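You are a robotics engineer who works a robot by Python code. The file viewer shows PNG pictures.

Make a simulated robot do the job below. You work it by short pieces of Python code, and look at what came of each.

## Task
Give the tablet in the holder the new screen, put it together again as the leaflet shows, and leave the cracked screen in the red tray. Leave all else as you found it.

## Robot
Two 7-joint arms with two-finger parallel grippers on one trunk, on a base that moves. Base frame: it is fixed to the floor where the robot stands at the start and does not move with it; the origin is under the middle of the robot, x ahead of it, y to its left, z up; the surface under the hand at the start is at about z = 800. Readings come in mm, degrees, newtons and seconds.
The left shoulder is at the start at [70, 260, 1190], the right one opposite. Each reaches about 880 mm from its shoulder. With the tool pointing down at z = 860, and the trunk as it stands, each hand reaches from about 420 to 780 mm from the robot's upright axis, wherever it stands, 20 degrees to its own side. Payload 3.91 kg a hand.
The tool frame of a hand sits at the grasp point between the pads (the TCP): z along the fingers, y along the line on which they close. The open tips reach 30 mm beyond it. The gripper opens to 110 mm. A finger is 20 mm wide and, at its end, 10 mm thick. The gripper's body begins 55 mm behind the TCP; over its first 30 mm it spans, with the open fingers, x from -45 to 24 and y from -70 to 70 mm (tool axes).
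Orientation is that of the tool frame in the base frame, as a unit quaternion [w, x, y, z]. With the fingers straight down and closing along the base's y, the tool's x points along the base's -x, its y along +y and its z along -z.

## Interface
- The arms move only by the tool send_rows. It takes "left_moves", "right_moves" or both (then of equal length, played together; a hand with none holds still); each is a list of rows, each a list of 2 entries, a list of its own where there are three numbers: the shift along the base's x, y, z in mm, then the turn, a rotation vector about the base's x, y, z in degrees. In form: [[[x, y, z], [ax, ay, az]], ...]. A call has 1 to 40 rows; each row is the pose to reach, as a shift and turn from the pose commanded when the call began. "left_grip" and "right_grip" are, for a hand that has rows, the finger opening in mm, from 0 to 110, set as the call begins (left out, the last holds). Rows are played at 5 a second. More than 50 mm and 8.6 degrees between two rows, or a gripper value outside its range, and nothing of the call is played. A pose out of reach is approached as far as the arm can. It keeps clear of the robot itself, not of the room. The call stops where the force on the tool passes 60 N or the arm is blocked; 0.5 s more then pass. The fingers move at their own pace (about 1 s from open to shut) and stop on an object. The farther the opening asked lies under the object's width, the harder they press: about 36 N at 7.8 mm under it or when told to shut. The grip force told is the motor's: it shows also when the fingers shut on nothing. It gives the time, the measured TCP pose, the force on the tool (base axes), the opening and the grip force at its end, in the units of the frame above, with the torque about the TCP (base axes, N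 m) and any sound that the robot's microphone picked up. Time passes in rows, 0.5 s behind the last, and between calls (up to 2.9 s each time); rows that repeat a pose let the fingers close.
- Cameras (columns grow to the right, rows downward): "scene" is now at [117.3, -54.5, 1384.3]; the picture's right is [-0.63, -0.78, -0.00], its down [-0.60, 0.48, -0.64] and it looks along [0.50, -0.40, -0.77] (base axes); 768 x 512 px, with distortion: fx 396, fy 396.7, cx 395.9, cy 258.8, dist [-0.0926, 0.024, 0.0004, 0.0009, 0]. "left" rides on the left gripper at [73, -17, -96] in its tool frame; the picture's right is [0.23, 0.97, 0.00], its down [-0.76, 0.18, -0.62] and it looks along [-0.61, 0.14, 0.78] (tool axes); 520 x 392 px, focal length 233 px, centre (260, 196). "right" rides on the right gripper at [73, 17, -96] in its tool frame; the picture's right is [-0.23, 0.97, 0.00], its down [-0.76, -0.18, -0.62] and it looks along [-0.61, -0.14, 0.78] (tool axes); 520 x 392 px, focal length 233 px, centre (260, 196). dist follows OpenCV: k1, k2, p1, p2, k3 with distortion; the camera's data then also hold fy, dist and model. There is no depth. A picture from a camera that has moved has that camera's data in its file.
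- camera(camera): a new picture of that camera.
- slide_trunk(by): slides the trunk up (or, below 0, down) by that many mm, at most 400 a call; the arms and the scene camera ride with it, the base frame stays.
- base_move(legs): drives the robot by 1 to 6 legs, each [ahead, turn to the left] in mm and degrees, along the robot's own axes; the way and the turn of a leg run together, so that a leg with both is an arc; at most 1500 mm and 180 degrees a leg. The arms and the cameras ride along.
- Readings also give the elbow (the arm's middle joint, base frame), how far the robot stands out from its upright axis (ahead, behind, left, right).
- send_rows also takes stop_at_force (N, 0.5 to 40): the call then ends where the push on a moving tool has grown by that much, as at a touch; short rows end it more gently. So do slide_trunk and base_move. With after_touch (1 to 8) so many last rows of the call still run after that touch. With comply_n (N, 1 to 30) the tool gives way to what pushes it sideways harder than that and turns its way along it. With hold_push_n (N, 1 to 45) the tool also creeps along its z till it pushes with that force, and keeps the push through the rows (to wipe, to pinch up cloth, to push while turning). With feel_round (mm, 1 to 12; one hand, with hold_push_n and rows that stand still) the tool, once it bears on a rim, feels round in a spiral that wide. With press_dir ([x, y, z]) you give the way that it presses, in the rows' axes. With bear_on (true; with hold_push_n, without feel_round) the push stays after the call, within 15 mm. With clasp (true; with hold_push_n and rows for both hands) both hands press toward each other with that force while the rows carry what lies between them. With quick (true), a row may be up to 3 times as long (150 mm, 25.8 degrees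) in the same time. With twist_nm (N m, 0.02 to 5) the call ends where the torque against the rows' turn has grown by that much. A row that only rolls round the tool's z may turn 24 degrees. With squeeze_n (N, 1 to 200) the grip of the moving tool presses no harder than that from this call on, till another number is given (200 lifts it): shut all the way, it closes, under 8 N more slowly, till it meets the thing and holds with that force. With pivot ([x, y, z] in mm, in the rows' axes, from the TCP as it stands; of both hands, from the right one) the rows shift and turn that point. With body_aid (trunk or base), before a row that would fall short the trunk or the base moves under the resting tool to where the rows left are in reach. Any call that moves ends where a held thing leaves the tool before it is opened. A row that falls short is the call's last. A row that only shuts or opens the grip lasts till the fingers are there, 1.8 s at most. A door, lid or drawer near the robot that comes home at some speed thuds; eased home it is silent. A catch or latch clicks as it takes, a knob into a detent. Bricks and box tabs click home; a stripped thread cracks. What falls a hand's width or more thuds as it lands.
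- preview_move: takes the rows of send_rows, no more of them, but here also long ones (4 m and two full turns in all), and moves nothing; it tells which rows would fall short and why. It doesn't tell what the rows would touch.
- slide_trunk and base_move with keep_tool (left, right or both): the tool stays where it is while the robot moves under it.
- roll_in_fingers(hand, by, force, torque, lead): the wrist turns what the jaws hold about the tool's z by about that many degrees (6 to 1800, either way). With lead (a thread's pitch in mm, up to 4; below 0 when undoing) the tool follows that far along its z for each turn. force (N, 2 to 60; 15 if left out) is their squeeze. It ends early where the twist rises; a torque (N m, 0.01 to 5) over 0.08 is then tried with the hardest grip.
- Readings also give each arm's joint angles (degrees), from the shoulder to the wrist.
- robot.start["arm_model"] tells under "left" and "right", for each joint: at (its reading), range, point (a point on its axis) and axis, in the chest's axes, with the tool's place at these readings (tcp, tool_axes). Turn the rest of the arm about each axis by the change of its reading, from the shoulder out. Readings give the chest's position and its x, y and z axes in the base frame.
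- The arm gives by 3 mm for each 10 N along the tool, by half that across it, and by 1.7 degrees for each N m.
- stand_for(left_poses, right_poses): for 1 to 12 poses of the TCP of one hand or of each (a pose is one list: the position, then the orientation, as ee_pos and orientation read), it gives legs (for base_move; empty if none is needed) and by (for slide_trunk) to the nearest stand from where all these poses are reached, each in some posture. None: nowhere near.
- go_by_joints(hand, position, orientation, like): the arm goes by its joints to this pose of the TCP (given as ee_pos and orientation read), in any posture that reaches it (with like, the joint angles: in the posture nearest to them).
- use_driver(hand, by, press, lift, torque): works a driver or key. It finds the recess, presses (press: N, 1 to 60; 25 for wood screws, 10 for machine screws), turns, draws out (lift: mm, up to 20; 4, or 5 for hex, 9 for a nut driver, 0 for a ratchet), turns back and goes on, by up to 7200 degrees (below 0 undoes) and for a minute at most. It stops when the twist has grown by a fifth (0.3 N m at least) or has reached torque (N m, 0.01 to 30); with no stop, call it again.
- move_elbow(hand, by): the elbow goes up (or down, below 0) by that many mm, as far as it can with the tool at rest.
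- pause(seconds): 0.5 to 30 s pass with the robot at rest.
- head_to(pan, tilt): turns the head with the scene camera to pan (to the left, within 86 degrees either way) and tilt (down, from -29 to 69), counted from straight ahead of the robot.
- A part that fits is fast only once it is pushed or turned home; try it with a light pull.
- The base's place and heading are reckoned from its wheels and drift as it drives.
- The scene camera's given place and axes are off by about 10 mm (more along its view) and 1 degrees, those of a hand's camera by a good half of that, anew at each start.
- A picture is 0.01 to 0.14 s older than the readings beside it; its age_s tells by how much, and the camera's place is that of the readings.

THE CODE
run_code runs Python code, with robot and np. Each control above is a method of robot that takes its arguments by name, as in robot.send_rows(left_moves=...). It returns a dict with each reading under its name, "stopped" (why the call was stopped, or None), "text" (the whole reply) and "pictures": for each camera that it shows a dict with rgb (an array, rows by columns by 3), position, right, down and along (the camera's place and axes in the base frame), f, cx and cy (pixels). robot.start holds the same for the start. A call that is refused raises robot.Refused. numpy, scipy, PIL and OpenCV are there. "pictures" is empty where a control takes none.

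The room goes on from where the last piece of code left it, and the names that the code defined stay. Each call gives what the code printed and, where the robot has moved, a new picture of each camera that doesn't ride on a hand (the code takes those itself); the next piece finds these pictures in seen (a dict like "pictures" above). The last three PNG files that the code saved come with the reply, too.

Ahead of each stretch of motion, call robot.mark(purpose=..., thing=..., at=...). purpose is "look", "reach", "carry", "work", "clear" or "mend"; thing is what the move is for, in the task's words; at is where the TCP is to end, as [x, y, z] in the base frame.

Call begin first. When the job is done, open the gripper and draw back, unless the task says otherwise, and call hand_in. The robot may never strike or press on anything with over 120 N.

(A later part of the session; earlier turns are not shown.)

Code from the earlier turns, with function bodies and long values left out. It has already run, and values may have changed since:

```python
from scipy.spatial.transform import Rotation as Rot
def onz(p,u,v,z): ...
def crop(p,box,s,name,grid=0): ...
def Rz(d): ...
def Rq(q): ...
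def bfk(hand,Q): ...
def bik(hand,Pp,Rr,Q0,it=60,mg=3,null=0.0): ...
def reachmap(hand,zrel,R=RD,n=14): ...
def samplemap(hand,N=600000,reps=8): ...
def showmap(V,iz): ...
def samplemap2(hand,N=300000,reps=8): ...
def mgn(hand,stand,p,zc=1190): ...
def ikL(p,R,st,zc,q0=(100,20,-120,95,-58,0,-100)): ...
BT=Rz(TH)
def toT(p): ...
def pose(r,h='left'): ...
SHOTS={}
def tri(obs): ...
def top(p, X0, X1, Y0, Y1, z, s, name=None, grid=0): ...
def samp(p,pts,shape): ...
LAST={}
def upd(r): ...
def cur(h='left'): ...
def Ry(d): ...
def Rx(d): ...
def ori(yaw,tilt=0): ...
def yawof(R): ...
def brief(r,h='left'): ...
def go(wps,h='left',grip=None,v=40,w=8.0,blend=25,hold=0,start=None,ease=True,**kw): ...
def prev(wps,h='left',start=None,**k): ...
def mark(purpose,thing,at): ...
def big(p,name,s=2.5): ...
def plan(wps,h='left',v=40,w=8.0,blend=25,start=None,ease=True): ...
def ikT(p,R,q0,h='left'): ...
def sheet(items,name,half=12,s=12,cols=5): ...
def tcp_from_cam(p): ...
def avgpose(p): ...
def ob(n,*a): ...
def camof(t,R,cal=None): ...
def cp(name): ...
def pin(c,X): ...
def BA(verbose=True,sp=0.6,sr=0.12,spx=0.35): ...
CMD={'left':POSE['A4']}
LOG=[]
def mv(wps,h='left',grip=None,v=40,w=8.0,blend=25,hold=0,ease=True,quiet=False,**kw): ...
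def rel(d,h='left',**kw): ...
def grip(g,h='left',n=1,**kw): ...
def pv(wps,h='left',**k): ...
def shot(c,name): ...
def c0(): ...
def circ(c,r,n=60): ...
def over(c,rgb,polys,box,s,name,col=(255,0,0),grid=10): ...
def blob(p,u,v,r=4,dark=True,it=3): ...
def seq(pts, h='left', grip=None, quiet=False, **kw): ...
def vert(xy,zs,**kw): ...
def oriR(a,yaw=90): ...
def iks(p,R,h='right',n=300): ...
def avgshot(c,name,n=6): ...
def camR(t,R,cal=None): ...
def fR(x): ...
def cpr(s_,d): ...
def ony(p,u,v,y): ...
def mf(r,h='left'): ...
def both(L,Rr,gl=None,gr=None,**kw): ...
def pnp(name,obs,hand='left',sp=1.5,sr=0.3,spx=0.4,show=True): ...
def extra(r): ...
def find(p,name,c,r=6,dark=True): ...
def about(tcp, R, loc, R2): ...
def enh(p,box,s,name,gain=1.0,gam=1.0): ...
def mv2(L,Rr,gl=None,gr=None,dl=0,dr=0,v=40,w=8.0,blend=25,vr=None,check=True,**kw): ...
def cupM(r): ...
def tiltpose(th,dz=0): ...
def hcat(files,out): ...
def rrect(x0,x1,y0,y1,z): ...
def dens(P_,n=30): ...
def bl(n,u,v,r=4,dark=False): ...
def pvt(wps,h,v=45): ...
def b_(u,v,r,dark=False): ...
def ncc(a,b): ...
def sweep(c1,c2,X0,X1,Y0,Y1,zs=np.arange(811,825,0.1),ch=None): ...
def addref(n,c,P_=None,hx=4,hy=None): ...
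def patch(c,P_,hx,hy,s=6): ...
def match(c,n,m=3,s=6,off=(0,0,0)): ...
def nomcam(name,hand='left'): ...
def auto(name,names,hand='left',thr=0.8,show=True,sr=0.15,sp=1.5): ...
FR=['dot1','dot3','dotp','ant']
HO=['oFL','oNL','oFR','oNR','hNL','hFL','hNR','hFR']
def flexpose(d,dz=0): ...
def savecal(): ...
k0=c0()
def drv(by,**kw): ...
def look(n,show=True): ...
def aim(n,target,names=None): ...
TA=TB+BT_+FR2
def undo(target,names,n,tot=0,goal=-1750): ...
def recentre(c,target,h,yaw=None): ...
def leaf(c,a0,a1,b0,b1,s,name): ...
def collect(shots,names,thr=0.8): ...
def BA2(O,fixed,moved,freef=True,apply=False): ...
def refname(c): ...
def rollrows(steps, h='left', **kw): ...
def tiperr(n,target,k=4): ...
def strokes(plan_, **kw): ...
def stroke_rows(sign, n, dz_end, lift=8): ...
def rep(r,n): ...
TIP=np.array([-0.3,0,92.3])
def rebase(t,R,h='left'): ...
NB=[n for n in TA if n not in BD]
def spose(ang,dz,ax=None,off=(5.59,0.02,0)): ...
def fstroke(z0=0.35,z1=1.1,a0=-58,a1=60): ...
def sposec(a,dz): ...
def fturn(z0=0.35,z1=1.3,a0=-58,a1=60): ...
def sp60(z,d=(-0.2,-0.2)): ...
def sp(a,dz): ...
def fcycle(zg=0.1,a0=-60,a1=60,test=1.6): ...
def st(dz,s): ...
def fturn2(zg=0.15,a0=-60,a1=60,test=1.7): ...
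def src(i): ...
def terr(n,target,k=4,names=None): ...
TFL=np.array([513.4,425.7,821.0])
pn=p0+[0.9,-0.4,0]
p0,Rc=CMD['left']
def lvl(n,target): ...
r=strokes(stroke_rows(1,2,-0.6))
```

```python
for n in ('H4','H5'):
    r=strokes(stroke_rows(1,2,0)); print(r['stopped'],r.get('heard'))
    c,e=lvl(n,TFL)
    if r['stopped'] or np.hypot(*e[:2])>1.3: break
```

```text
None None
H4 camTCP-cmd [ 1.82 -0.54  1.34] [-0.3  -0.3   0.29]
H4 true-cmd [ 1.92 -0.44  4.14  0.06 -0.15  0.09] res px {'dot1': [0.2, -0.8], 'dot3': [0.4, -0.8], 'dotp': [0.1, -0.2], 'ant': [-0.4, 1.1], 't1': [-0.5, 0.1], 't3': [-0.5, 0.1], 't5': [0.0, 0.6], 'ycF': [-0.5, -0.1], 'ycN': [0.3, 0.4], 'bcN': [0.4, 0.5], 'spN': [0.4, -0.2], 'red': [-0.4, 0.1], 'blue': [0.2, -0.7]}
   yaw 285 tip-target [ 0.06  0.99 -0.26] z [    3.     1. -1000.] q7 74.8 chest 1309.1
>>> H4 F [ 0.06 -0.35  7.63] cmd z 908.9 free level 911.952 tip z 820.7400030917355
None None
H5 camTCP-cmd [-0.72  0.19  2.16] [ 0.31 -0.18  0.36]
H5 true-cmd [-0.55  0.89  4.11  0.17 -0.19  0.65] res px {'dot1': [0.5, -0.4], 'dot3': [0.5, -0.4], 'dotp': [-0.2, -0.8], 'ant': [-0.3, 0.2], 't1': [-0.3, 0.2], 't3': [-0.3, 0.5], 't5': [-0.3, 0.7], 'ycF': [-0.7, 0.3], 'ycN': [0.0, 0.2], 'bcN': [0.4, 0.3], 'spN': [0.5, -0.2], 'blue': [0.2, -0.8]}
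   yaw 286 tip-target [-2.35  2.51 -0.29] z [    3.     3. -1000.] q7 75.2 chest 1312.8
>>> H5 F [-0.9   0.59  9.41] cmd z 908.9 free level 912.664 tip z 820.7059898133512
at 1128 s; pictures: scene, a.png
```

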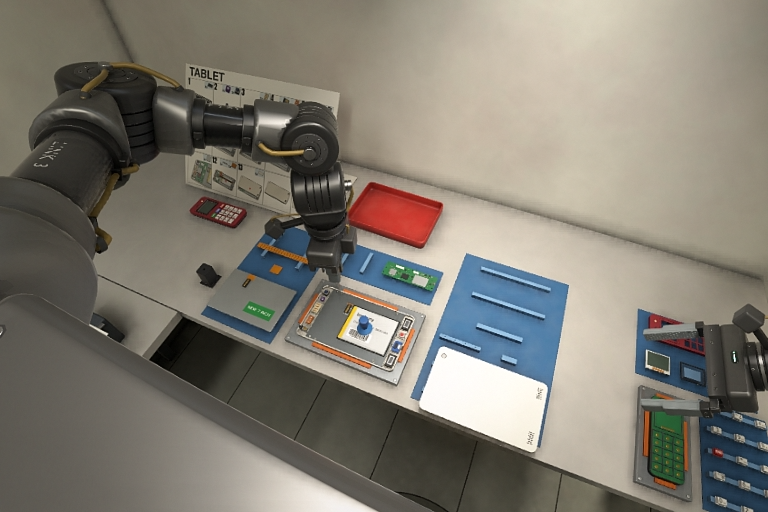

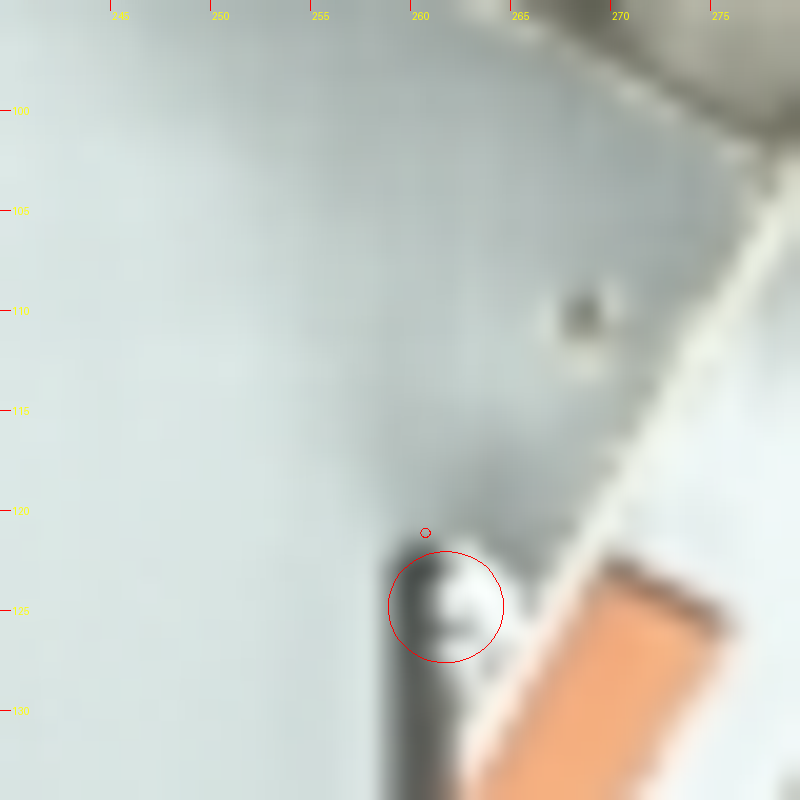

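```python
for n,f in (('H4','t1.png'),('H5','t2.png')): crop(SHOTS[n],(130,40,330,190),5,f,10)
hcat(['t1.png','t2.png'],'a.png')
for n,f in (('H4','t1.png'),('H5','t2.png')): enh(SHOTS[n],(245,90,295,140),18,f,1,1.6)
hcat(['t1.png','t2.png'],'b.png')
p=avgshot('scene','S18',6); crop(p,(280,260,430,390),7,'c.png',10)
```

```text
at 1128 s; pictures: a.png, b.png, c.png
```

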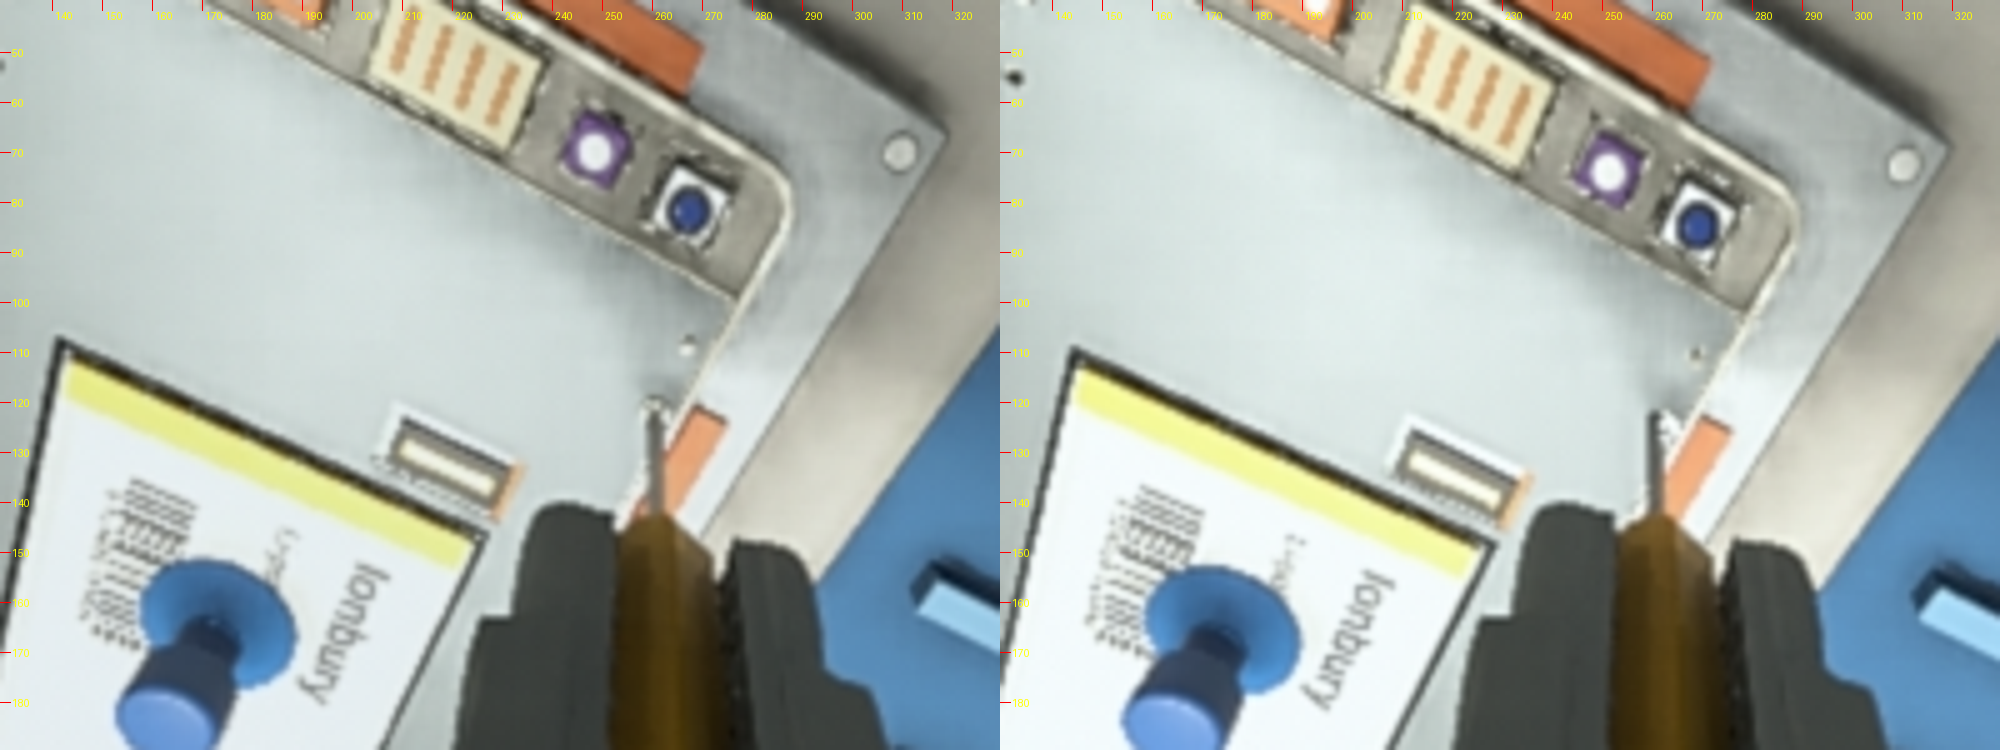

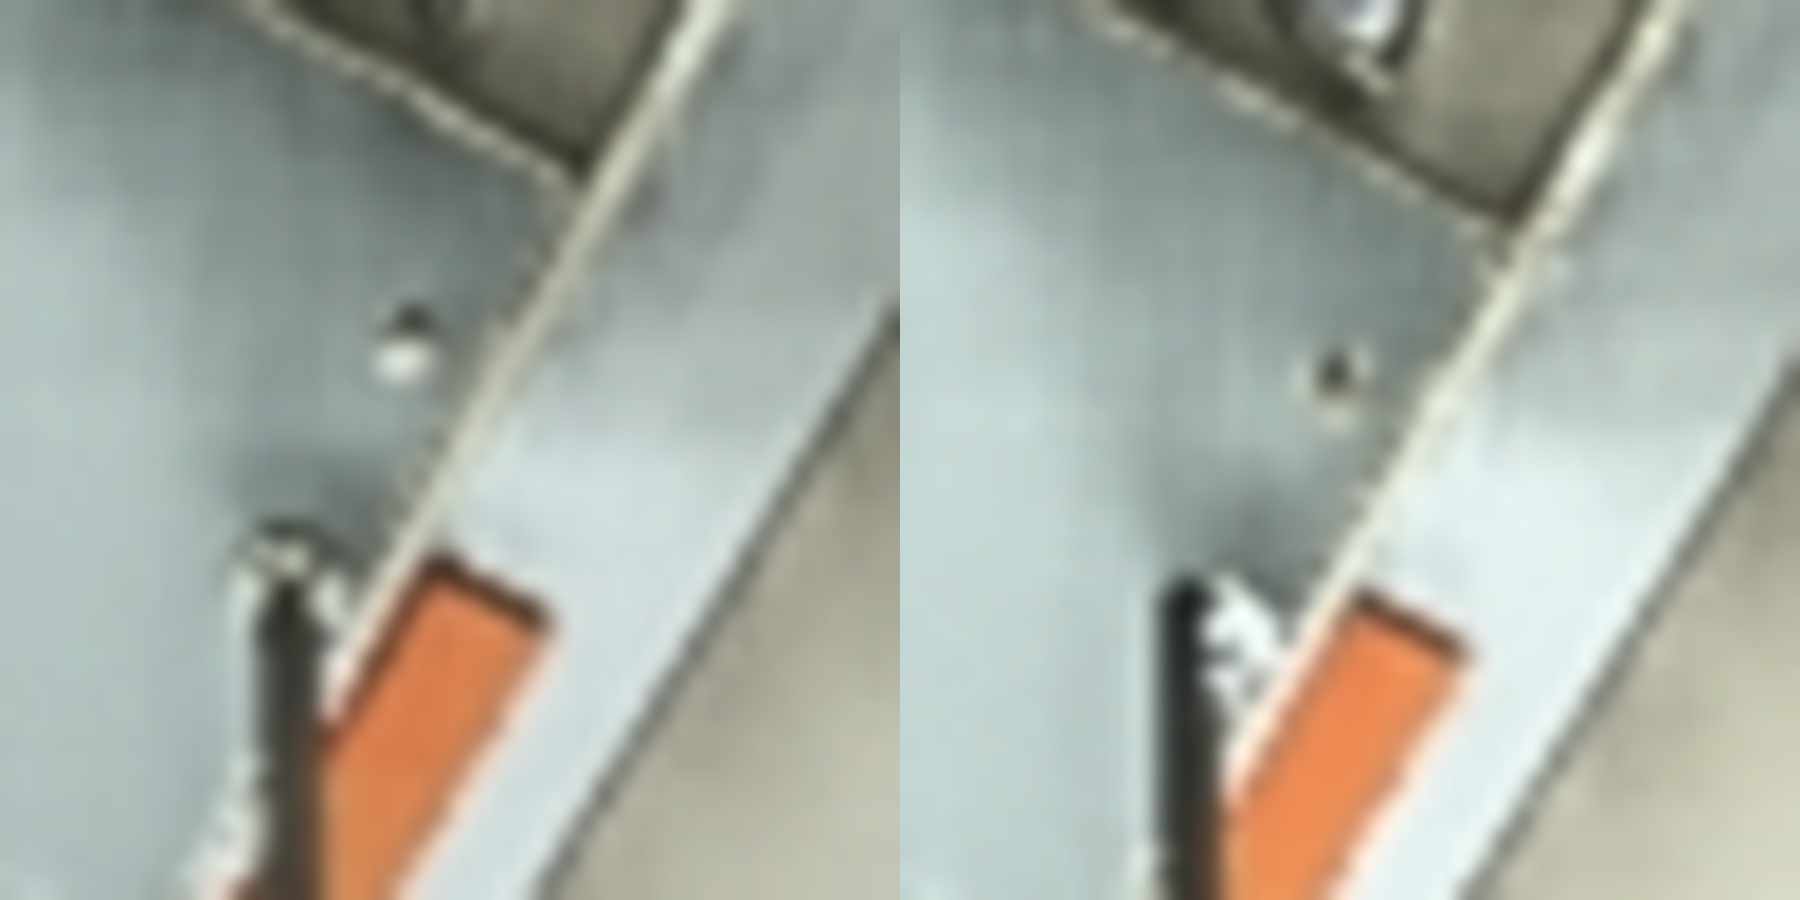

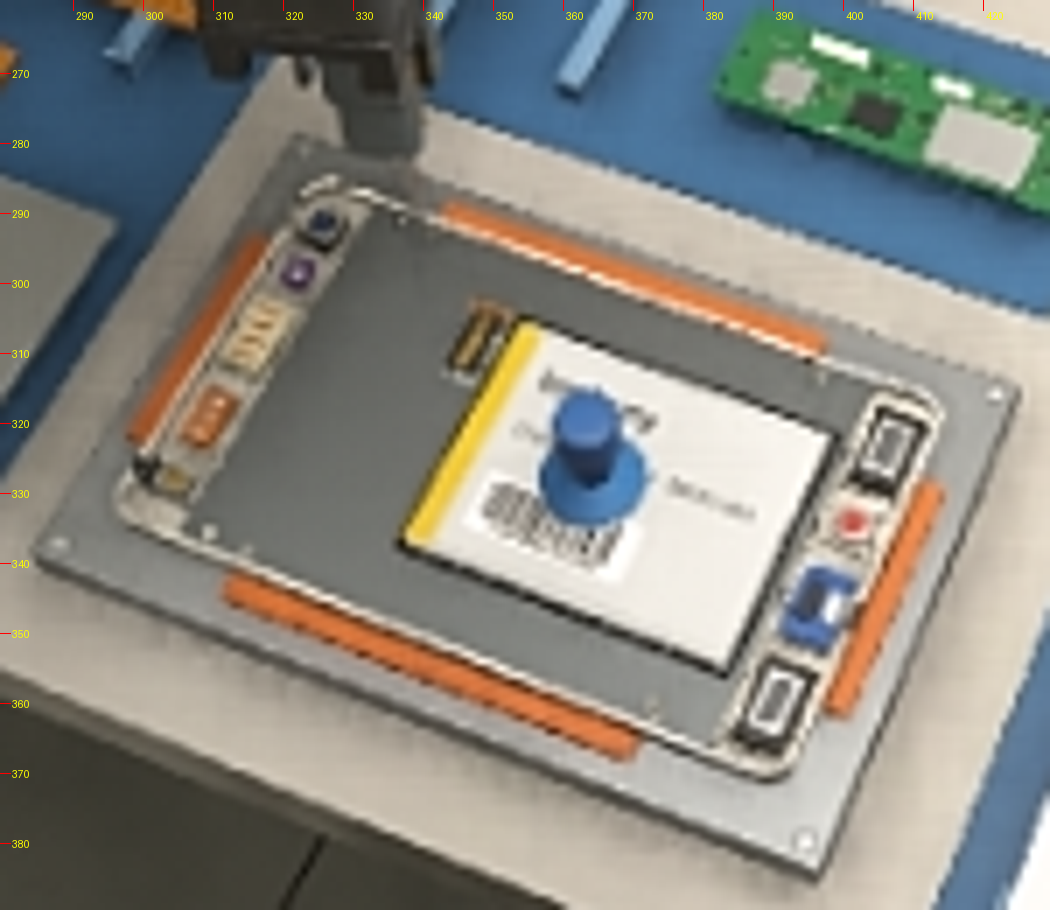

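```python
p0,Rc=CMD['left']
r=seq([(p0+[0,0,z],Rc) for z in (3,6,9,11,11,11,11)]); print(mf(r))
c,e=terr('H6',TFL,8)
print('TIP px',pin(k0,TIP))
for n,f in (('F6','t1.png'),('H6','t2.png'),('H0','t3.png')): enh(SHOTS[n],(250,105,272,147),22,f,1,1.3)
hcat(['t1.png','t2.png','t3.png'],'b.png')
```

```text
t=1129.5 left T=[510.75 427.92 919.  ] yaw=285.5 z=[0.004, 0.004, -1.0] F=[ 0.18 -0.14 -0.4 ] M=[0.03, -0.02, 0.01] w=13.4 gf=36.1 q=[82.5, 45.1, -105.3, 105.0, -71.4, -10.7, 76.9] stop=None
   left joints allow a turn about the tool's z of: [250.0, -90.0]
   meas-cmd [-0.47  0.59 -0.9 ] [ 0.24 -0.22  0.52]
[-0.04 -0.16 -0.31]
H6 camTCP-cmd [ 1.1  -0.3  -2.28] [ 0.1  -0.21  0.62]
H6 true-cmd [ 0.44  1.09 -0.38  0.18 -0.12  0.81] res px {'dot1': [0.4, -0.4], 'dot3': [0.5, -0.3], 'dotp': [-0.2, -0.8], 'ant': [-0.3, 0.2], 't1': [-0.3, 0.2], 't3': [-0.2, 0.5], 't5': [-0.2, 0.7], 'ycF': [-0.4, 0.1], 'ycN': [0.1, 0.3], 'bcN': [0.4, 0.4], 'spF': [-0.0, -0.3], 'spN': [0.5, -0.2], 'red': [-0.2, 0.1], 'blue': [0.2, -0.6]}
   yaw 286 tip-target [-1.47  2.71  6.22] z [    2.     3. -1000.] q7 76.9 chest 1311.1
TIP px [260.78 121.02]
at 1130 s; pictures: scene, a.png, b.png
```

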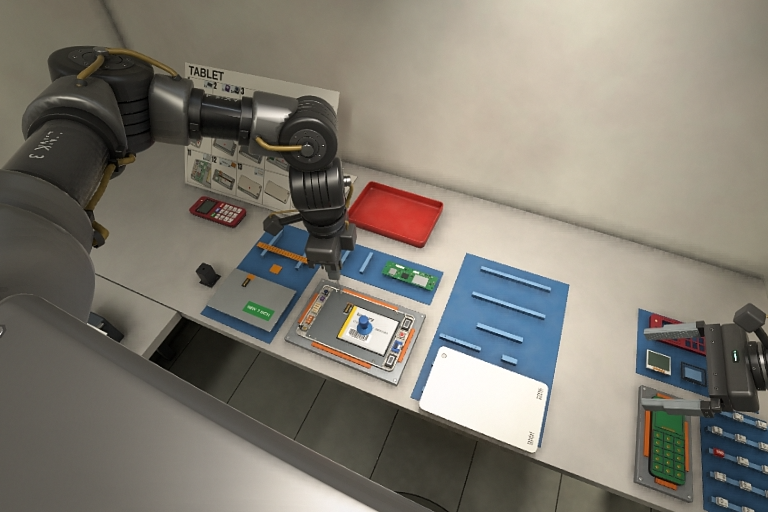

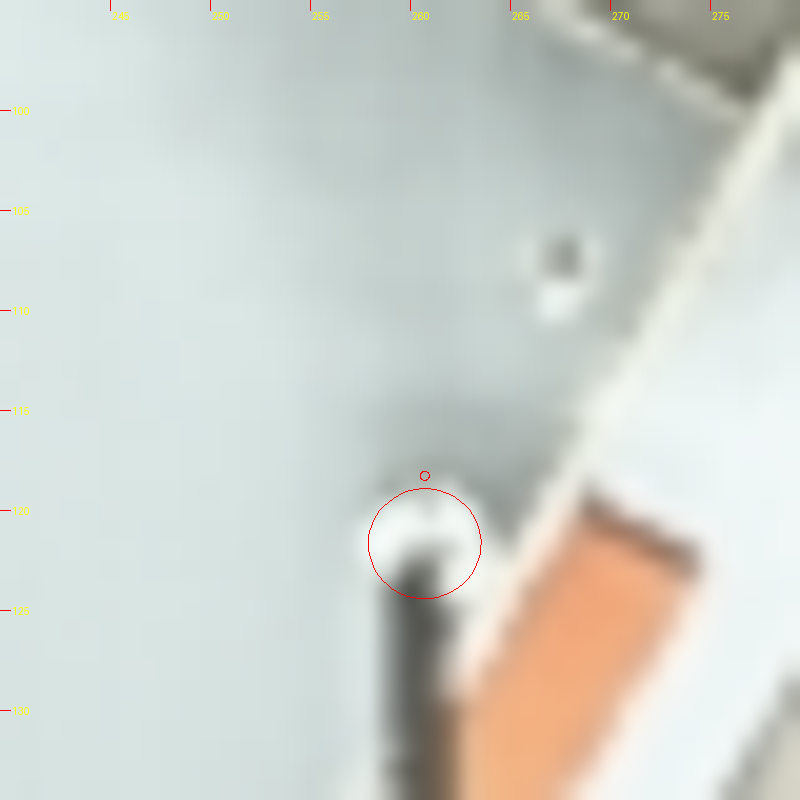

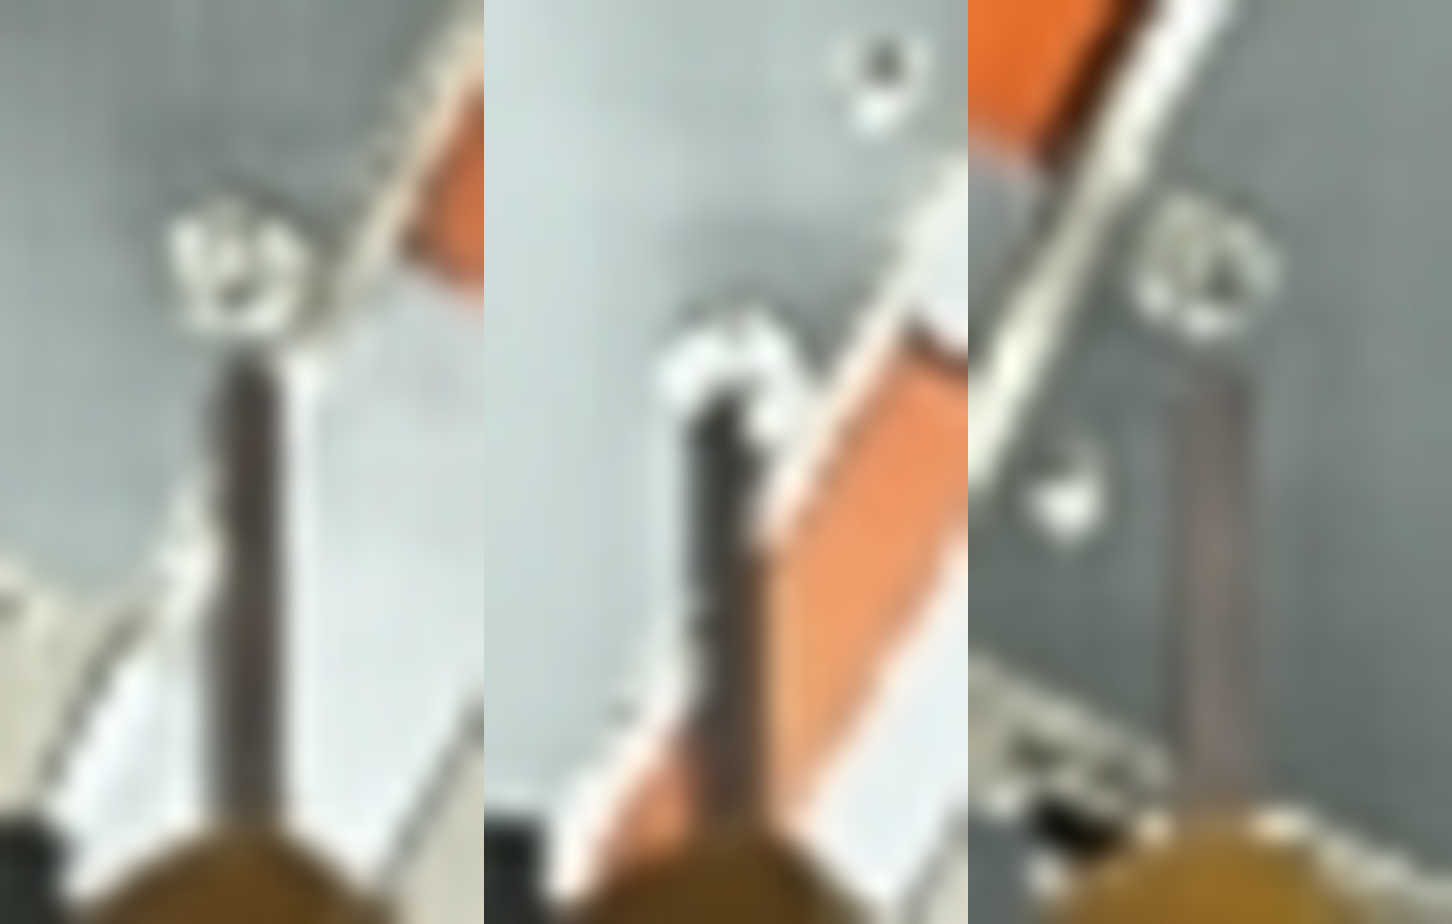

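```python
TIP=np.array([-1.1,-0.1,92.3]); ECCv=np.array([-1.7,0.5,0])
e=c['tcp']+c['R']@TIP-TFL; print(e)
p0,Rc=CMD['left']; CMD['left']=(p0,Rc)
pl=[(0,-22.5*(i+1)) for i in range(8)]+[(0,-180)]*3
ax=-Rc[:,2]; st_=[]
for k,(dz,a) in enumerate(pl):
    Q=Rot.from_rotvec(np.radians(a)*ax).as_matrix(); f=min(1,(k+1)/4)
    st_.append((Rc@ECCv-Q@Rc@ECCv+f*np.array([-e[0],-e[1],-2.0]),a))
r=rollrows(st_); brief(r)
c,e=terr('H7',TFL,6)
```

```text
[-1.35  1.91  6.22]
t=1131.9 left T=[515.06 422.97 918.1 ] yaw=105.3 z=[-0.006, -0.0, -1.0] F=[ 0.08 -0.12 -1.  ] M=[-0.01, 0.01, -0.02] w=13.4 gf=36.1 q=[94.0, 40.4, -124.6, 105.6, -58.3, -5.0, -99.5] stop=None
   left joints allow a turn about the tool's z of: [70.0, -270.0]
H7 camTCP-cmd [ 1.11  0.86 -1.16] [-0.02  0.26  0.3 ]
H7 true-cmd [ 0.24 -0.07  1.51  0.22 -0.06  0.35] res px {'dot1': [-0.1, 0.2], 'dot3': [-0.3, 0.4], 't1': [-0.3, 0.1], 't3': [-0.1, -0.2], 't5': [0.1, -0.6], 'ycF': [1.0, 0.6], 'ycN': [0.0, -0.6]}
   yaw 105 tip-target [ 1.16 -1.95  6.11] z [    1.     4. -1000.] q7 -99.5 chest 1306.1
at 1132 s; pictures: scene, a.png
```

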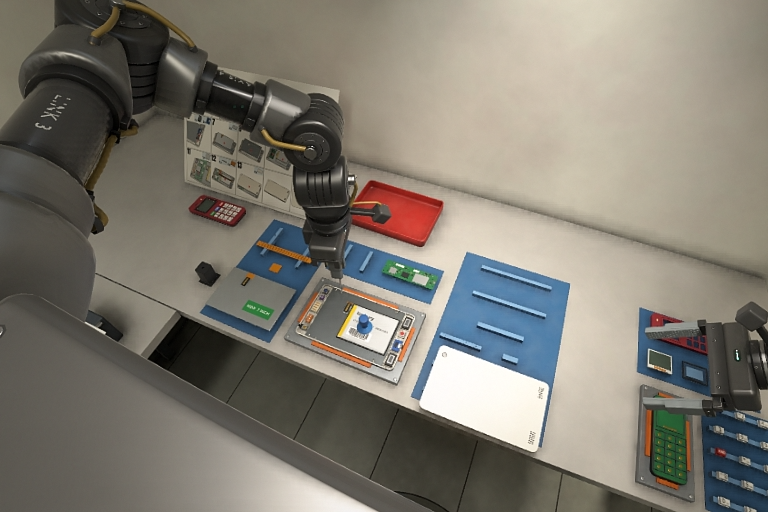

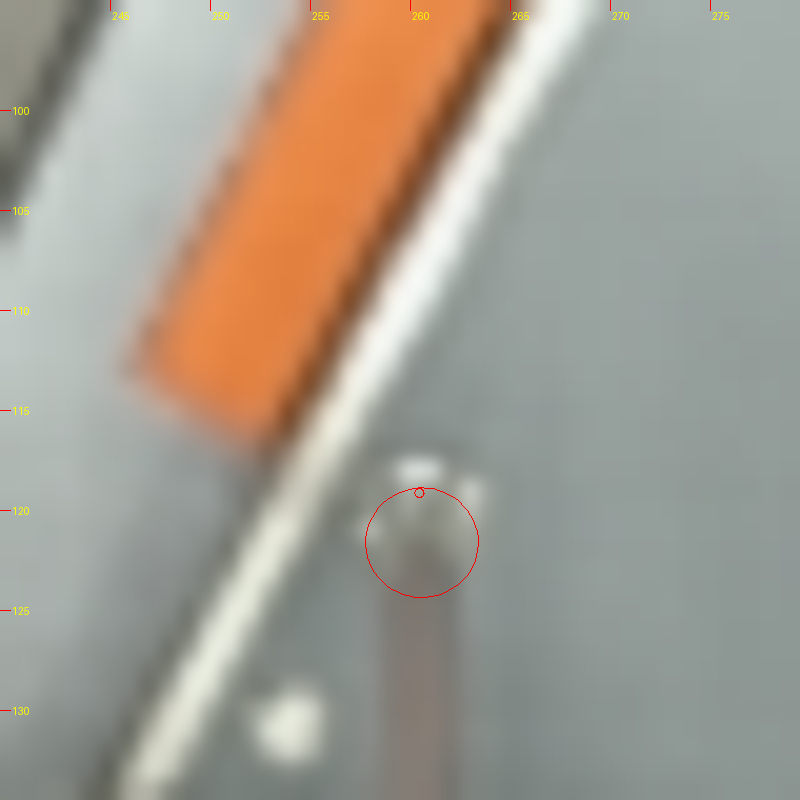

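```python
print(CMD['left'][0])
Rc=CMD['left'][1]
for h in (5.2,6,7):
    P=onz(k0,260.4,120.3,92.3+h); d=P-TIP; print(h,pin(k0,TIP+[0,0,h]),'head-tip in tool',d[:2],'world',(Rc@d)[:2])
for n in ('H0','H1','H7','H2','H3','H4','H6'):
    cc=auto(n,NB,thr=0.75,show=False,sp=3,sr=0.2); print(n,pin(cc,[513.6,437.8,819.3]),pin(cc,TFL))
fs=[]
for n in ('H0','H1','H7','H2','H3','H4','H6'):
    enh(SHOTS[n],(250,104,272,136),12,n+'.png',1,1.3); fs.append(n+'.png')
hcat(fs,'a.png')
```

```text
[514.42 422.38 917.9 ]
5.2 [260.46 119.57] head-tip in tool [-0.65  0.1 ] world [-0.26  0.6 ]
6 [260.45 119.22] head-tip in tool [-0.96  0.17] world [-0.41  0.88]
7 [260.45 118.79] head-tip in tool [-1.34  0.25] world [-0.59  1.23]
H0 [253.66 127.66] [259.97 116.9 ]
H1 [254.42 132.7 ] [260.9  121.94]
H7 [254.25 132.12] [260.6  121.66]
H2 [267.12 108.83] [260.24 122.13]
H3 [266.83 108.68] [259.99 121.93]
H4 [267.09 108.94] [260.17 122.1 ]
H6 [267.6  109.04] [260.74 121.7 ]
at 1132 s; pictures: a.png
```

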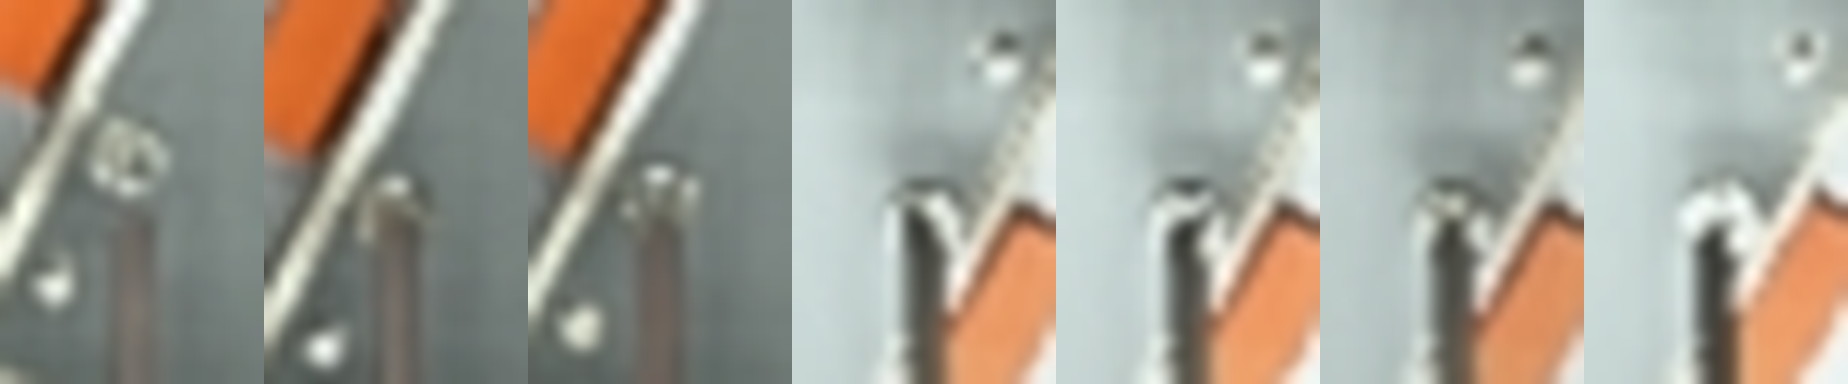

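```python
ECCv=np.array([-1.25,0.4,0])
p0,Rc=CMD['left']; pn=np.array([p0[0]-0.4,p0[1]+0.85,0])
r=seq([(pn+[0,0,z],Rc) for z in (916,913.5,911.5,910,909.2,909.2,909.2)],quiet=True); print('seat105',mf(r))
r=strokes([(0,22.5*(i+1)) for i in range(8)]+[(0,180)]*2)
c,e=lvl('H8',TFL)
if np.hypot(*e[:2])<1.5:
    r=strokes(stroke_rows(1,2,0)); c,e=lvl('H9',TFL)
fs=[]
for n in ('H4','H8','H9'):
    if n in SHOTS: enh(SHOTS[n],(250,104,272,136),20,n+'.png',1,1.3); fs.append(n+'.png')
hcat(fs,'b.png')
```

```text
seat105 [-0.41  0.59  7.87]
H8 camTCP-cmd [-0.47 -0.75  0.57] [ 0.37 -0.16  0.06]
H8 true-cmd [ 0.73  1.57  3.04  0.14 -0.13  0.11] res px {'dot1': [0.2, -0.4], 'dot3': [0.3, -0.5], 'dotp': [0.1, -0.2], 'ant': [-0.5, 0.3], 't1': [-0.2, 0.1], 't3': [-0.2, 0.3], 't5': [-0.0, 0.8], 'ycF': [-0.6, -0.1], 'ycN': [0.1, 0.3], 'bcN': [0.8, 0.2], 'spN': [0.0, -0.7]}
   yaw 285 tip-target [ 0.33  0.45 -1.06] z [    2.     2. -1000.] q7 75.6 chest 1310.2
>>> H8 F [-0.23  1.87  8.09] cmd z 909.2 free level 912.436 tip z 819.9402531502606
H9 camTCP-cmd [ 0.74 -1.65  1.95] [ 0.15 -0.34  0.14]
H9 true-cmd [ 1.54 -1.09  3.02 -0.04 -0.12 -0.2 ] res px {'dot1': [0.2, -0.4], 'dot3': [0.5, -0.2], 'dotp': [-0.1, -0.3], 'ant': [-0.9, 1.1], 'ycF': [-0.2, 0.6], 'blue': [0.1, -0.1]}
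   yaw 285 tip-target [ 1.11 -2.5  -1.08] z [    2.    -1. -1000.] q7 75.2 chest 1309.9
>>> H9 F [-0.01  0.48  9.49] cmd z 909.2 free level 912.9960000000001 tip z 819.9238213615696
at 1145 s; pictures: scene, a.png, b.png
```

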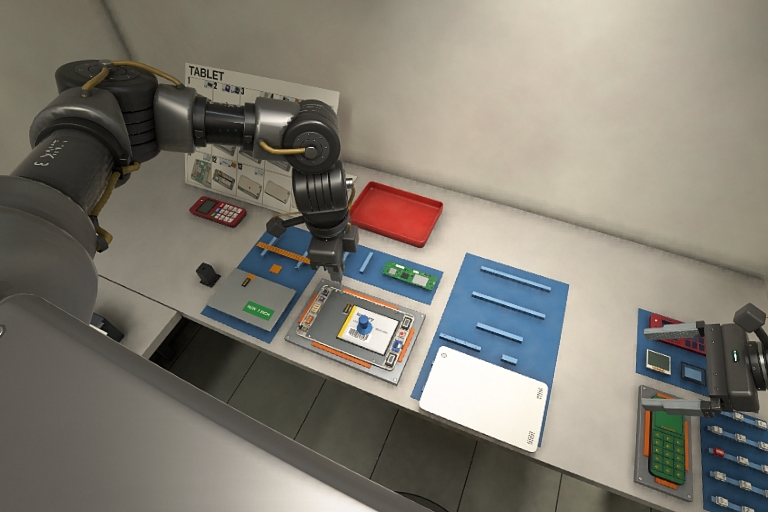

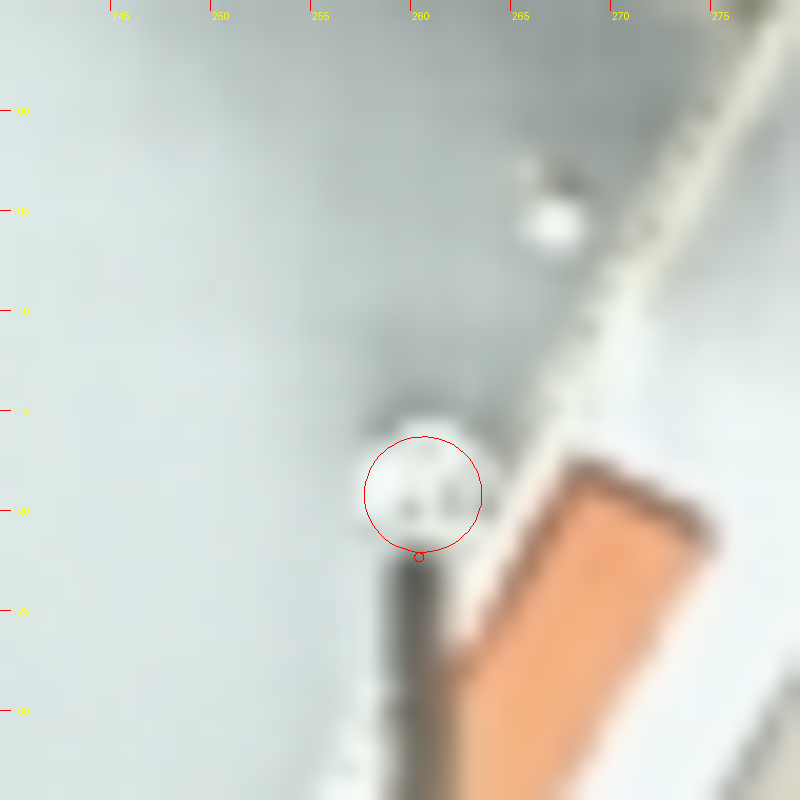

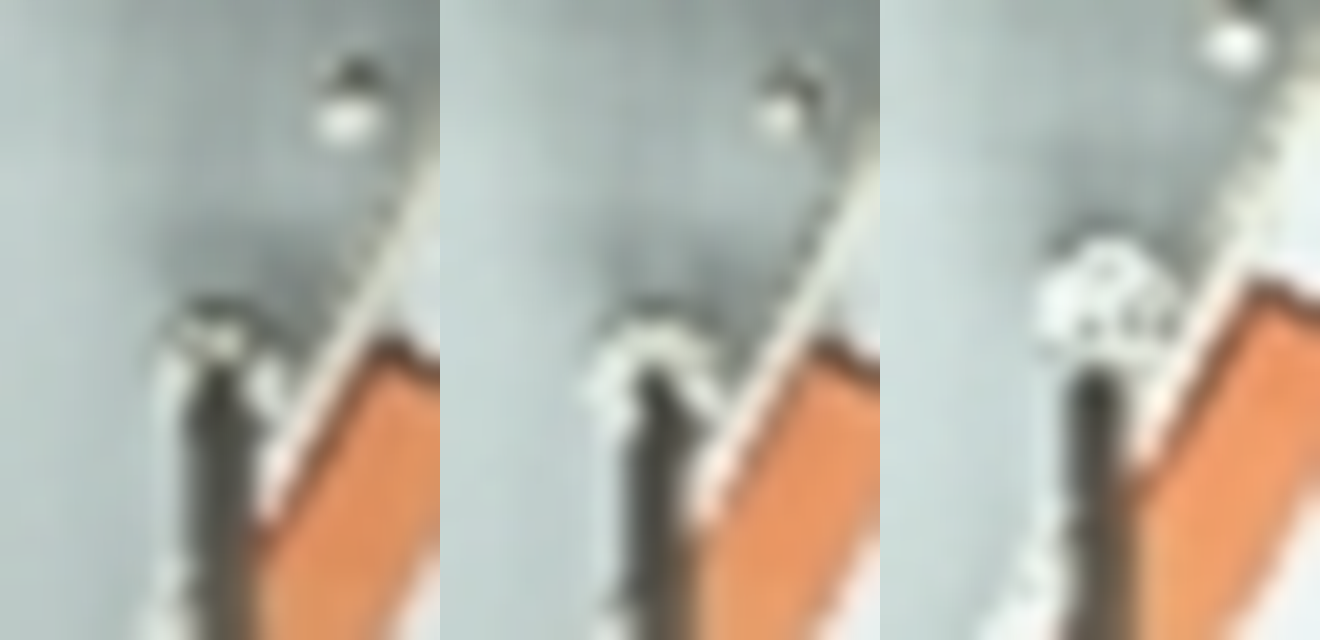

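```python
import copy
for n in ('H2','H3','H4','H5','H6','H8','H9'):
    a_=auto(n,HO,thr=0.7,show=False,sp=3,sr=0.1); ta=a_['tcp']+a_['R']@TIP
    b_=auto(n,FR,thr=0.7,show=False,sp=3,sr=0.1); tb=b_['tcp']+b_['R']@TIP
    cm=SHOTS[n]['cmd']; print(n,'cmd tip',(cm[0]+cm[1]@TIP),'holder',ta,'tablet',tb,'tablet shift',(ta-tb)[:2])
for cm,l in LOG[-400:]:
    if abs(cm[0][0]-513)<4 and abs(cm[0][1]-305.6)<4 and cm[0][2]<912: print(cm[0],yawof(cm[1]),l.get('left_mean force'))
```

```text
H2 cmd tip [511.41 426.23 817.2 ] holder [512.98 425.41 819.01] tablet [513.93 424.81 816.83] tablet shift [-0.95  0.6 ]
H3 cmd tip [511.41 426.23 816.6 ] holder [512.97 425.45 818.75] tablet [514.12 425.33 818.34] tablet shift [-1.15  0.12]
H4 cmd tip [511.41 426.23 816.6 ] holder [512.83 425.17 818.72] tablet [513.45 425.93 820.32] tablet shift [-0.62 -0.76]
H5 cmd tip [511.41 426.23 816.6 ] holder [511.1  426.42 819.61] tablet [510.67 426.58 818.26] tablet shift [ 0.43 -0.16]
H6 cmd tip [511.41 426.23 827.6 ] holder [512.   426.65 825.92] tablet [511.54 426.73 825.46] tablet shift [ 0.46 -0.08]
H8 cmd tip [512.78 424.35 816.9 ] holder [513.43 425.29 818.43] tablet [513.6  426.02 819.24] tablet shift [-0.16 -0.73]
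H9 cmd tip [512.78 424.35 816.9 ] holder [513.85 423.03 819.56] tablet [514.43 423.2  818.6 ] tablet shift [-0.58 -0.17]
[512.47 305.03 909.99] 104.99967081237155 [0.19, 1.05, 4.04]
at 1145 s; pictures: none, as the robot has not moved
```

```python
def hpose(tipxy,z,yaw,ecc=None):
    R=ori(yaw); E=ECCv if ecc is None else ecc
    return (np.array([tipxy[0],tipxy[1],z])-R@np.array([E[0],E[1],0]),R)
def rollto(rows,**kw):
    # rows: list of (tipxy,z,yaw) absolute; yaw is unwrapped from YAW[0]
    p0,R0_=CMD['left']; y0=YAW[0]; out=[]
    for xy,z,y in rows:
        p,R=hpose(xy,z,y); out.append([[float(x) for x in BT@(p-p0)],[0.,0.,float(y-y0)]])
    r=upd(robot.send_rows(left_moves=out,**kw))
    if r['stopped']:
        p_,R_=pose(r,'left'); ym=yawof(R_); ym+=360*round((np.mean([y0,rows[-1][2]])-ym)/360); YAW[0]=ym; CMD['left']=(p_,R_); print('(cmd reset)',r['stopped'])
    else: CMD['left']=(p,Rz(y-y0)@R0_); YAW[0]=y
    return r
YAW=[285.0]; print(yawof(CMD['left'][1]), CMD['left'][1][:,2], LAST['left_joint angles'])
def sweepy(a,b,step=22.5):
    n=int(np.ceil(abs(b-a)/step-1e-6)); return [a+(b-a)*(i+1)/n for i in range(n)]
AX=np.array([512.6,424.9])
p0=CMD['left'][0]; xy0=(p0+CMD['left'][1]@ECCv)[:2]; print(xy0)
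rows=[(xy0,913,285),(xy0,917,285)]+[(AX,917,y) for y in sweepy(285,60)]+[(AX,916,60)]*3
r=rollto(rows); brief(r)
def hov(n,h=3.5,k=6,pts=None):
    p=avgshot('left',n,k); q=pin(k0,TIP+[0,0,h])
    over(k0,p['rgb'],[circ(TIP+[0,0,h],2.5),circ(TIP+[0,0,h],0.15)],(248,106,274,132),30,'a.png',grid=5); return q
print(hov('H10'))
```

```text
285.0 [ 0.  0. -1.] [79.4, 44.9, -101.4, 103.5, -73.0, -11.9, 75.2]
[513.31 424.34]
t=1148.4 left T=[511.55 424.8  915.9 ] yaw=60.4 z=[-0.002, 0.001, -1.0] F=[ 0.78  0.86 -0.6 ] M=[0.0, 0.01, 0.0] w=13.0 gf=36.1 q=[93.4, 40.7, -124.7, 105.7, -57.9, -5.8, -144.6] stop=None
   left joints allow a turn about the tool's z of: [30.0, -320.0]
H10 camTCP-cmd [ 1.27  0.86 -1.65] [-0.03  0.02  0.41]
[260.46 120.31]
at 1148 s; pictures: scene, a.png
```

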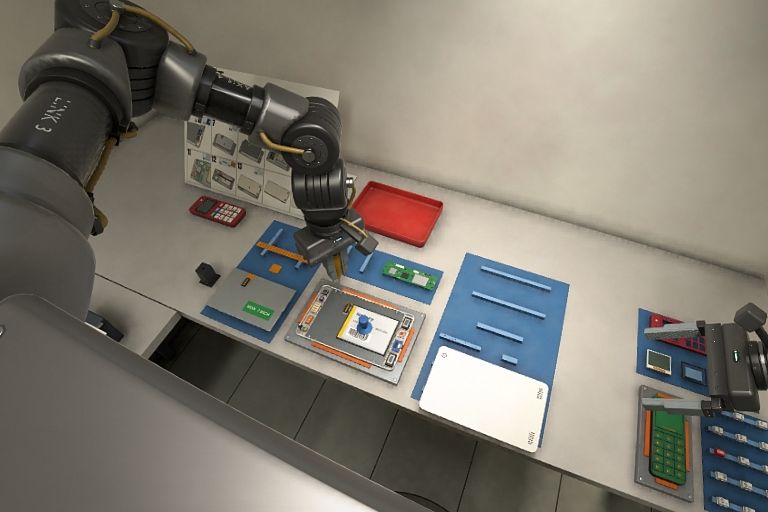

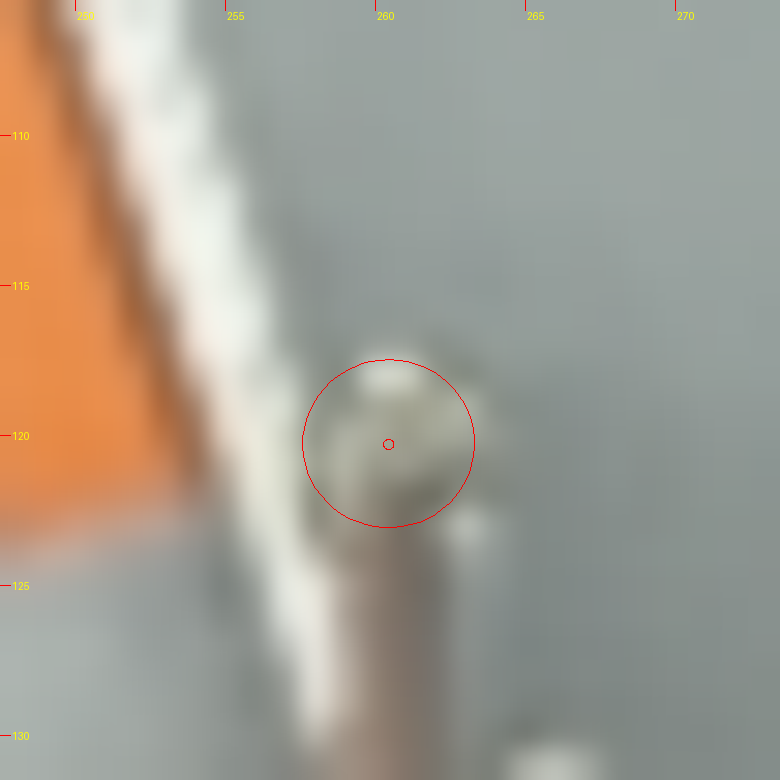

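```python
def land_turn(ax,z,y0=60,y1=330,zh=916):
    rows=[(ax,zh-(zh-z)*f,y0) for f in (0.45,0.8,1.0)]+[(ax,z,y) for y in sweepy(y0,y1)]+[(ax,z,y1)]*5
    r=rollto(rows); F=mf(r); print('end F',F,'M',BT.T@np.array(r['left_ft_torque']),'level',z+F[2]/2.5,'q',r['left_joint angles'][:3],r['stopped'],r.get('heard')); return r
def back(ax,z,y0=60,y1=330,zh=916):
    rows=[(ax,(z+zh)/2+0.5,y1),(ax,zh+1,y1)]+[(ax,zh+1,y) for y in sweepy(y1,y0)]+[(ax,zh,y0)]*3
    return rollto(rows)
def snapc(n,h=0,k=3):
    p=avgshot('left',n,k); over(k0,p['rgb'],[circ(TIP+[0,0,h],2.5)],(250,106,272,132),16,n+'.png',grid=5); return n+'.png'
fs=[]
r=land_turn(AX,909.5); fs.append(snapc('H11'))
r=back(AX,909.5); fs.append(snapc('H12',3.5))
hcat(fs,'a.png')
```

```text
end F [-1.07  1.47  7.87] M [ 0.15  0.05 -0.03] level 912.648 q [80.6, 44.6, -103.3] None None
H11 camTCP-cmd [ 0.72 -0.56  0.99] [ 0.43 -0.12  0.52]
H12 camTCP-cmd [ 1.21  1.65 -0.87] [0.2  0.06 0.3 ]
at 1156 s; pictures: scene, a.png
```

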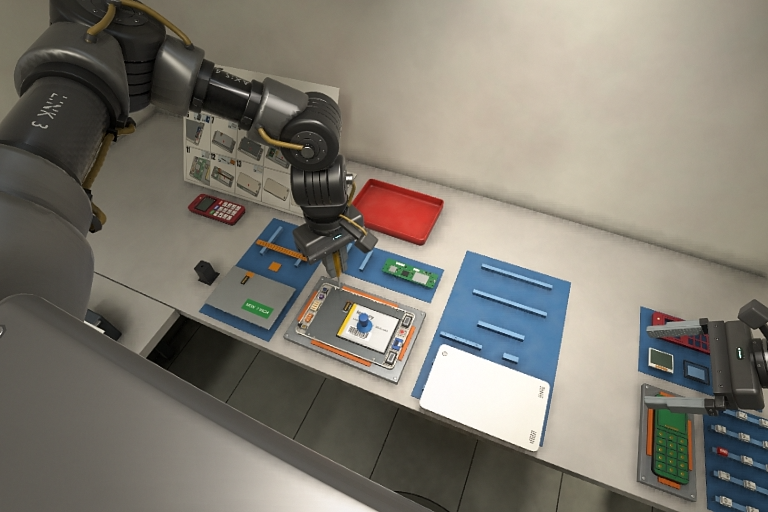

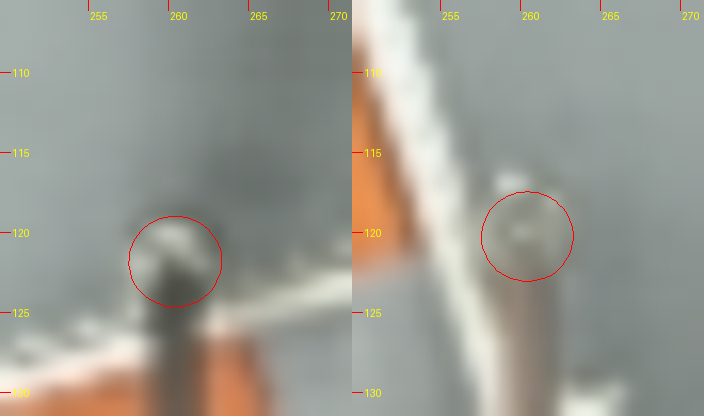

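```python
import cv2
def gray(p): return cv2.cvtColor(np.clip(p['rgb'],0,255).astype(np.float32),cv2.COLOR_RGB2GRAY)
def shift(nref,n,box,m=5):
    A=gray(SHOTS[nref]); B=gray(SHOTS[n]); x0,y0,x1,y1=box; s=6
    up=lambda I: cv2.resize(I,None,fx=s,fy=s,interpolation=cv2.INTER_CUBIC)
    T=up(A[y0:y1,x0:x1]); S=up(B[y0-m:y1+m,x0-m:x1+m])
    R=cv2.matchTemplate(S,T,cv2.TM_CCOEFF_NORMED); _,v,_,l=cv2.minMaxLoc(R); return np.array(l)/s-m,v
crop(SHOTS['H10'],(200,60,380,200),6,'a.png',10)
for n in ('H10','H12'):
    cc=auto(n,NB,thr=0.75,sp=3,sr=0.2); print(pin(cc,TFL))
for box in ((254,112,270,124),(262,122,275,138),(285,125,330,148),(290,70,340,110)): print(box,shift('H10','H12',box))
```

```text
H10 true-cmd [ 1.09 -0.48  1.16  0.19 -0.06  0.05] res px {'dot1': [-0.3, 0.7], 'dot3': [-0.3, 0.8], 'dotp': [0.5, 0.3], 'ant': [0.3, -0.7], 't3': [-0.0, -0.0], 't5': [-0.1, -0.5], 'ycF': [0.6, 0.0], 'ycN': [-0.6, -0.2]}
[261.73 121.33]
H12 true-cmd [ 0.67  0.75  0.84  0.2  -0.04 -0.12] res px {'dot1': [-0.2, 0.6], 'dot3': [-0.3, 0.8], 'dotp': [0.5, 0.4], 'ant': [0.3, -0.7], 't3': [-0.1, -0.2], 'ycF': [0.5, -0.2], 'ycN': [-0.4, -0.3]}
[260.81 120.3 ]
(254, 112, 270, 124) (array([-0.83, -1.  ]), 0.9593689441680908)
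(262, 122, 275, 138) (array([-0.83, -0.83]), 0.7868096232414246)
(285, 125, 330, 148) (array([-0.5 , -1.17]), 0.9263099431991577)
(290, 70, 340, 110) (array([-1.  , -1.33]), 0.984558641910553)
at 1156 s; pictures: a.png
```

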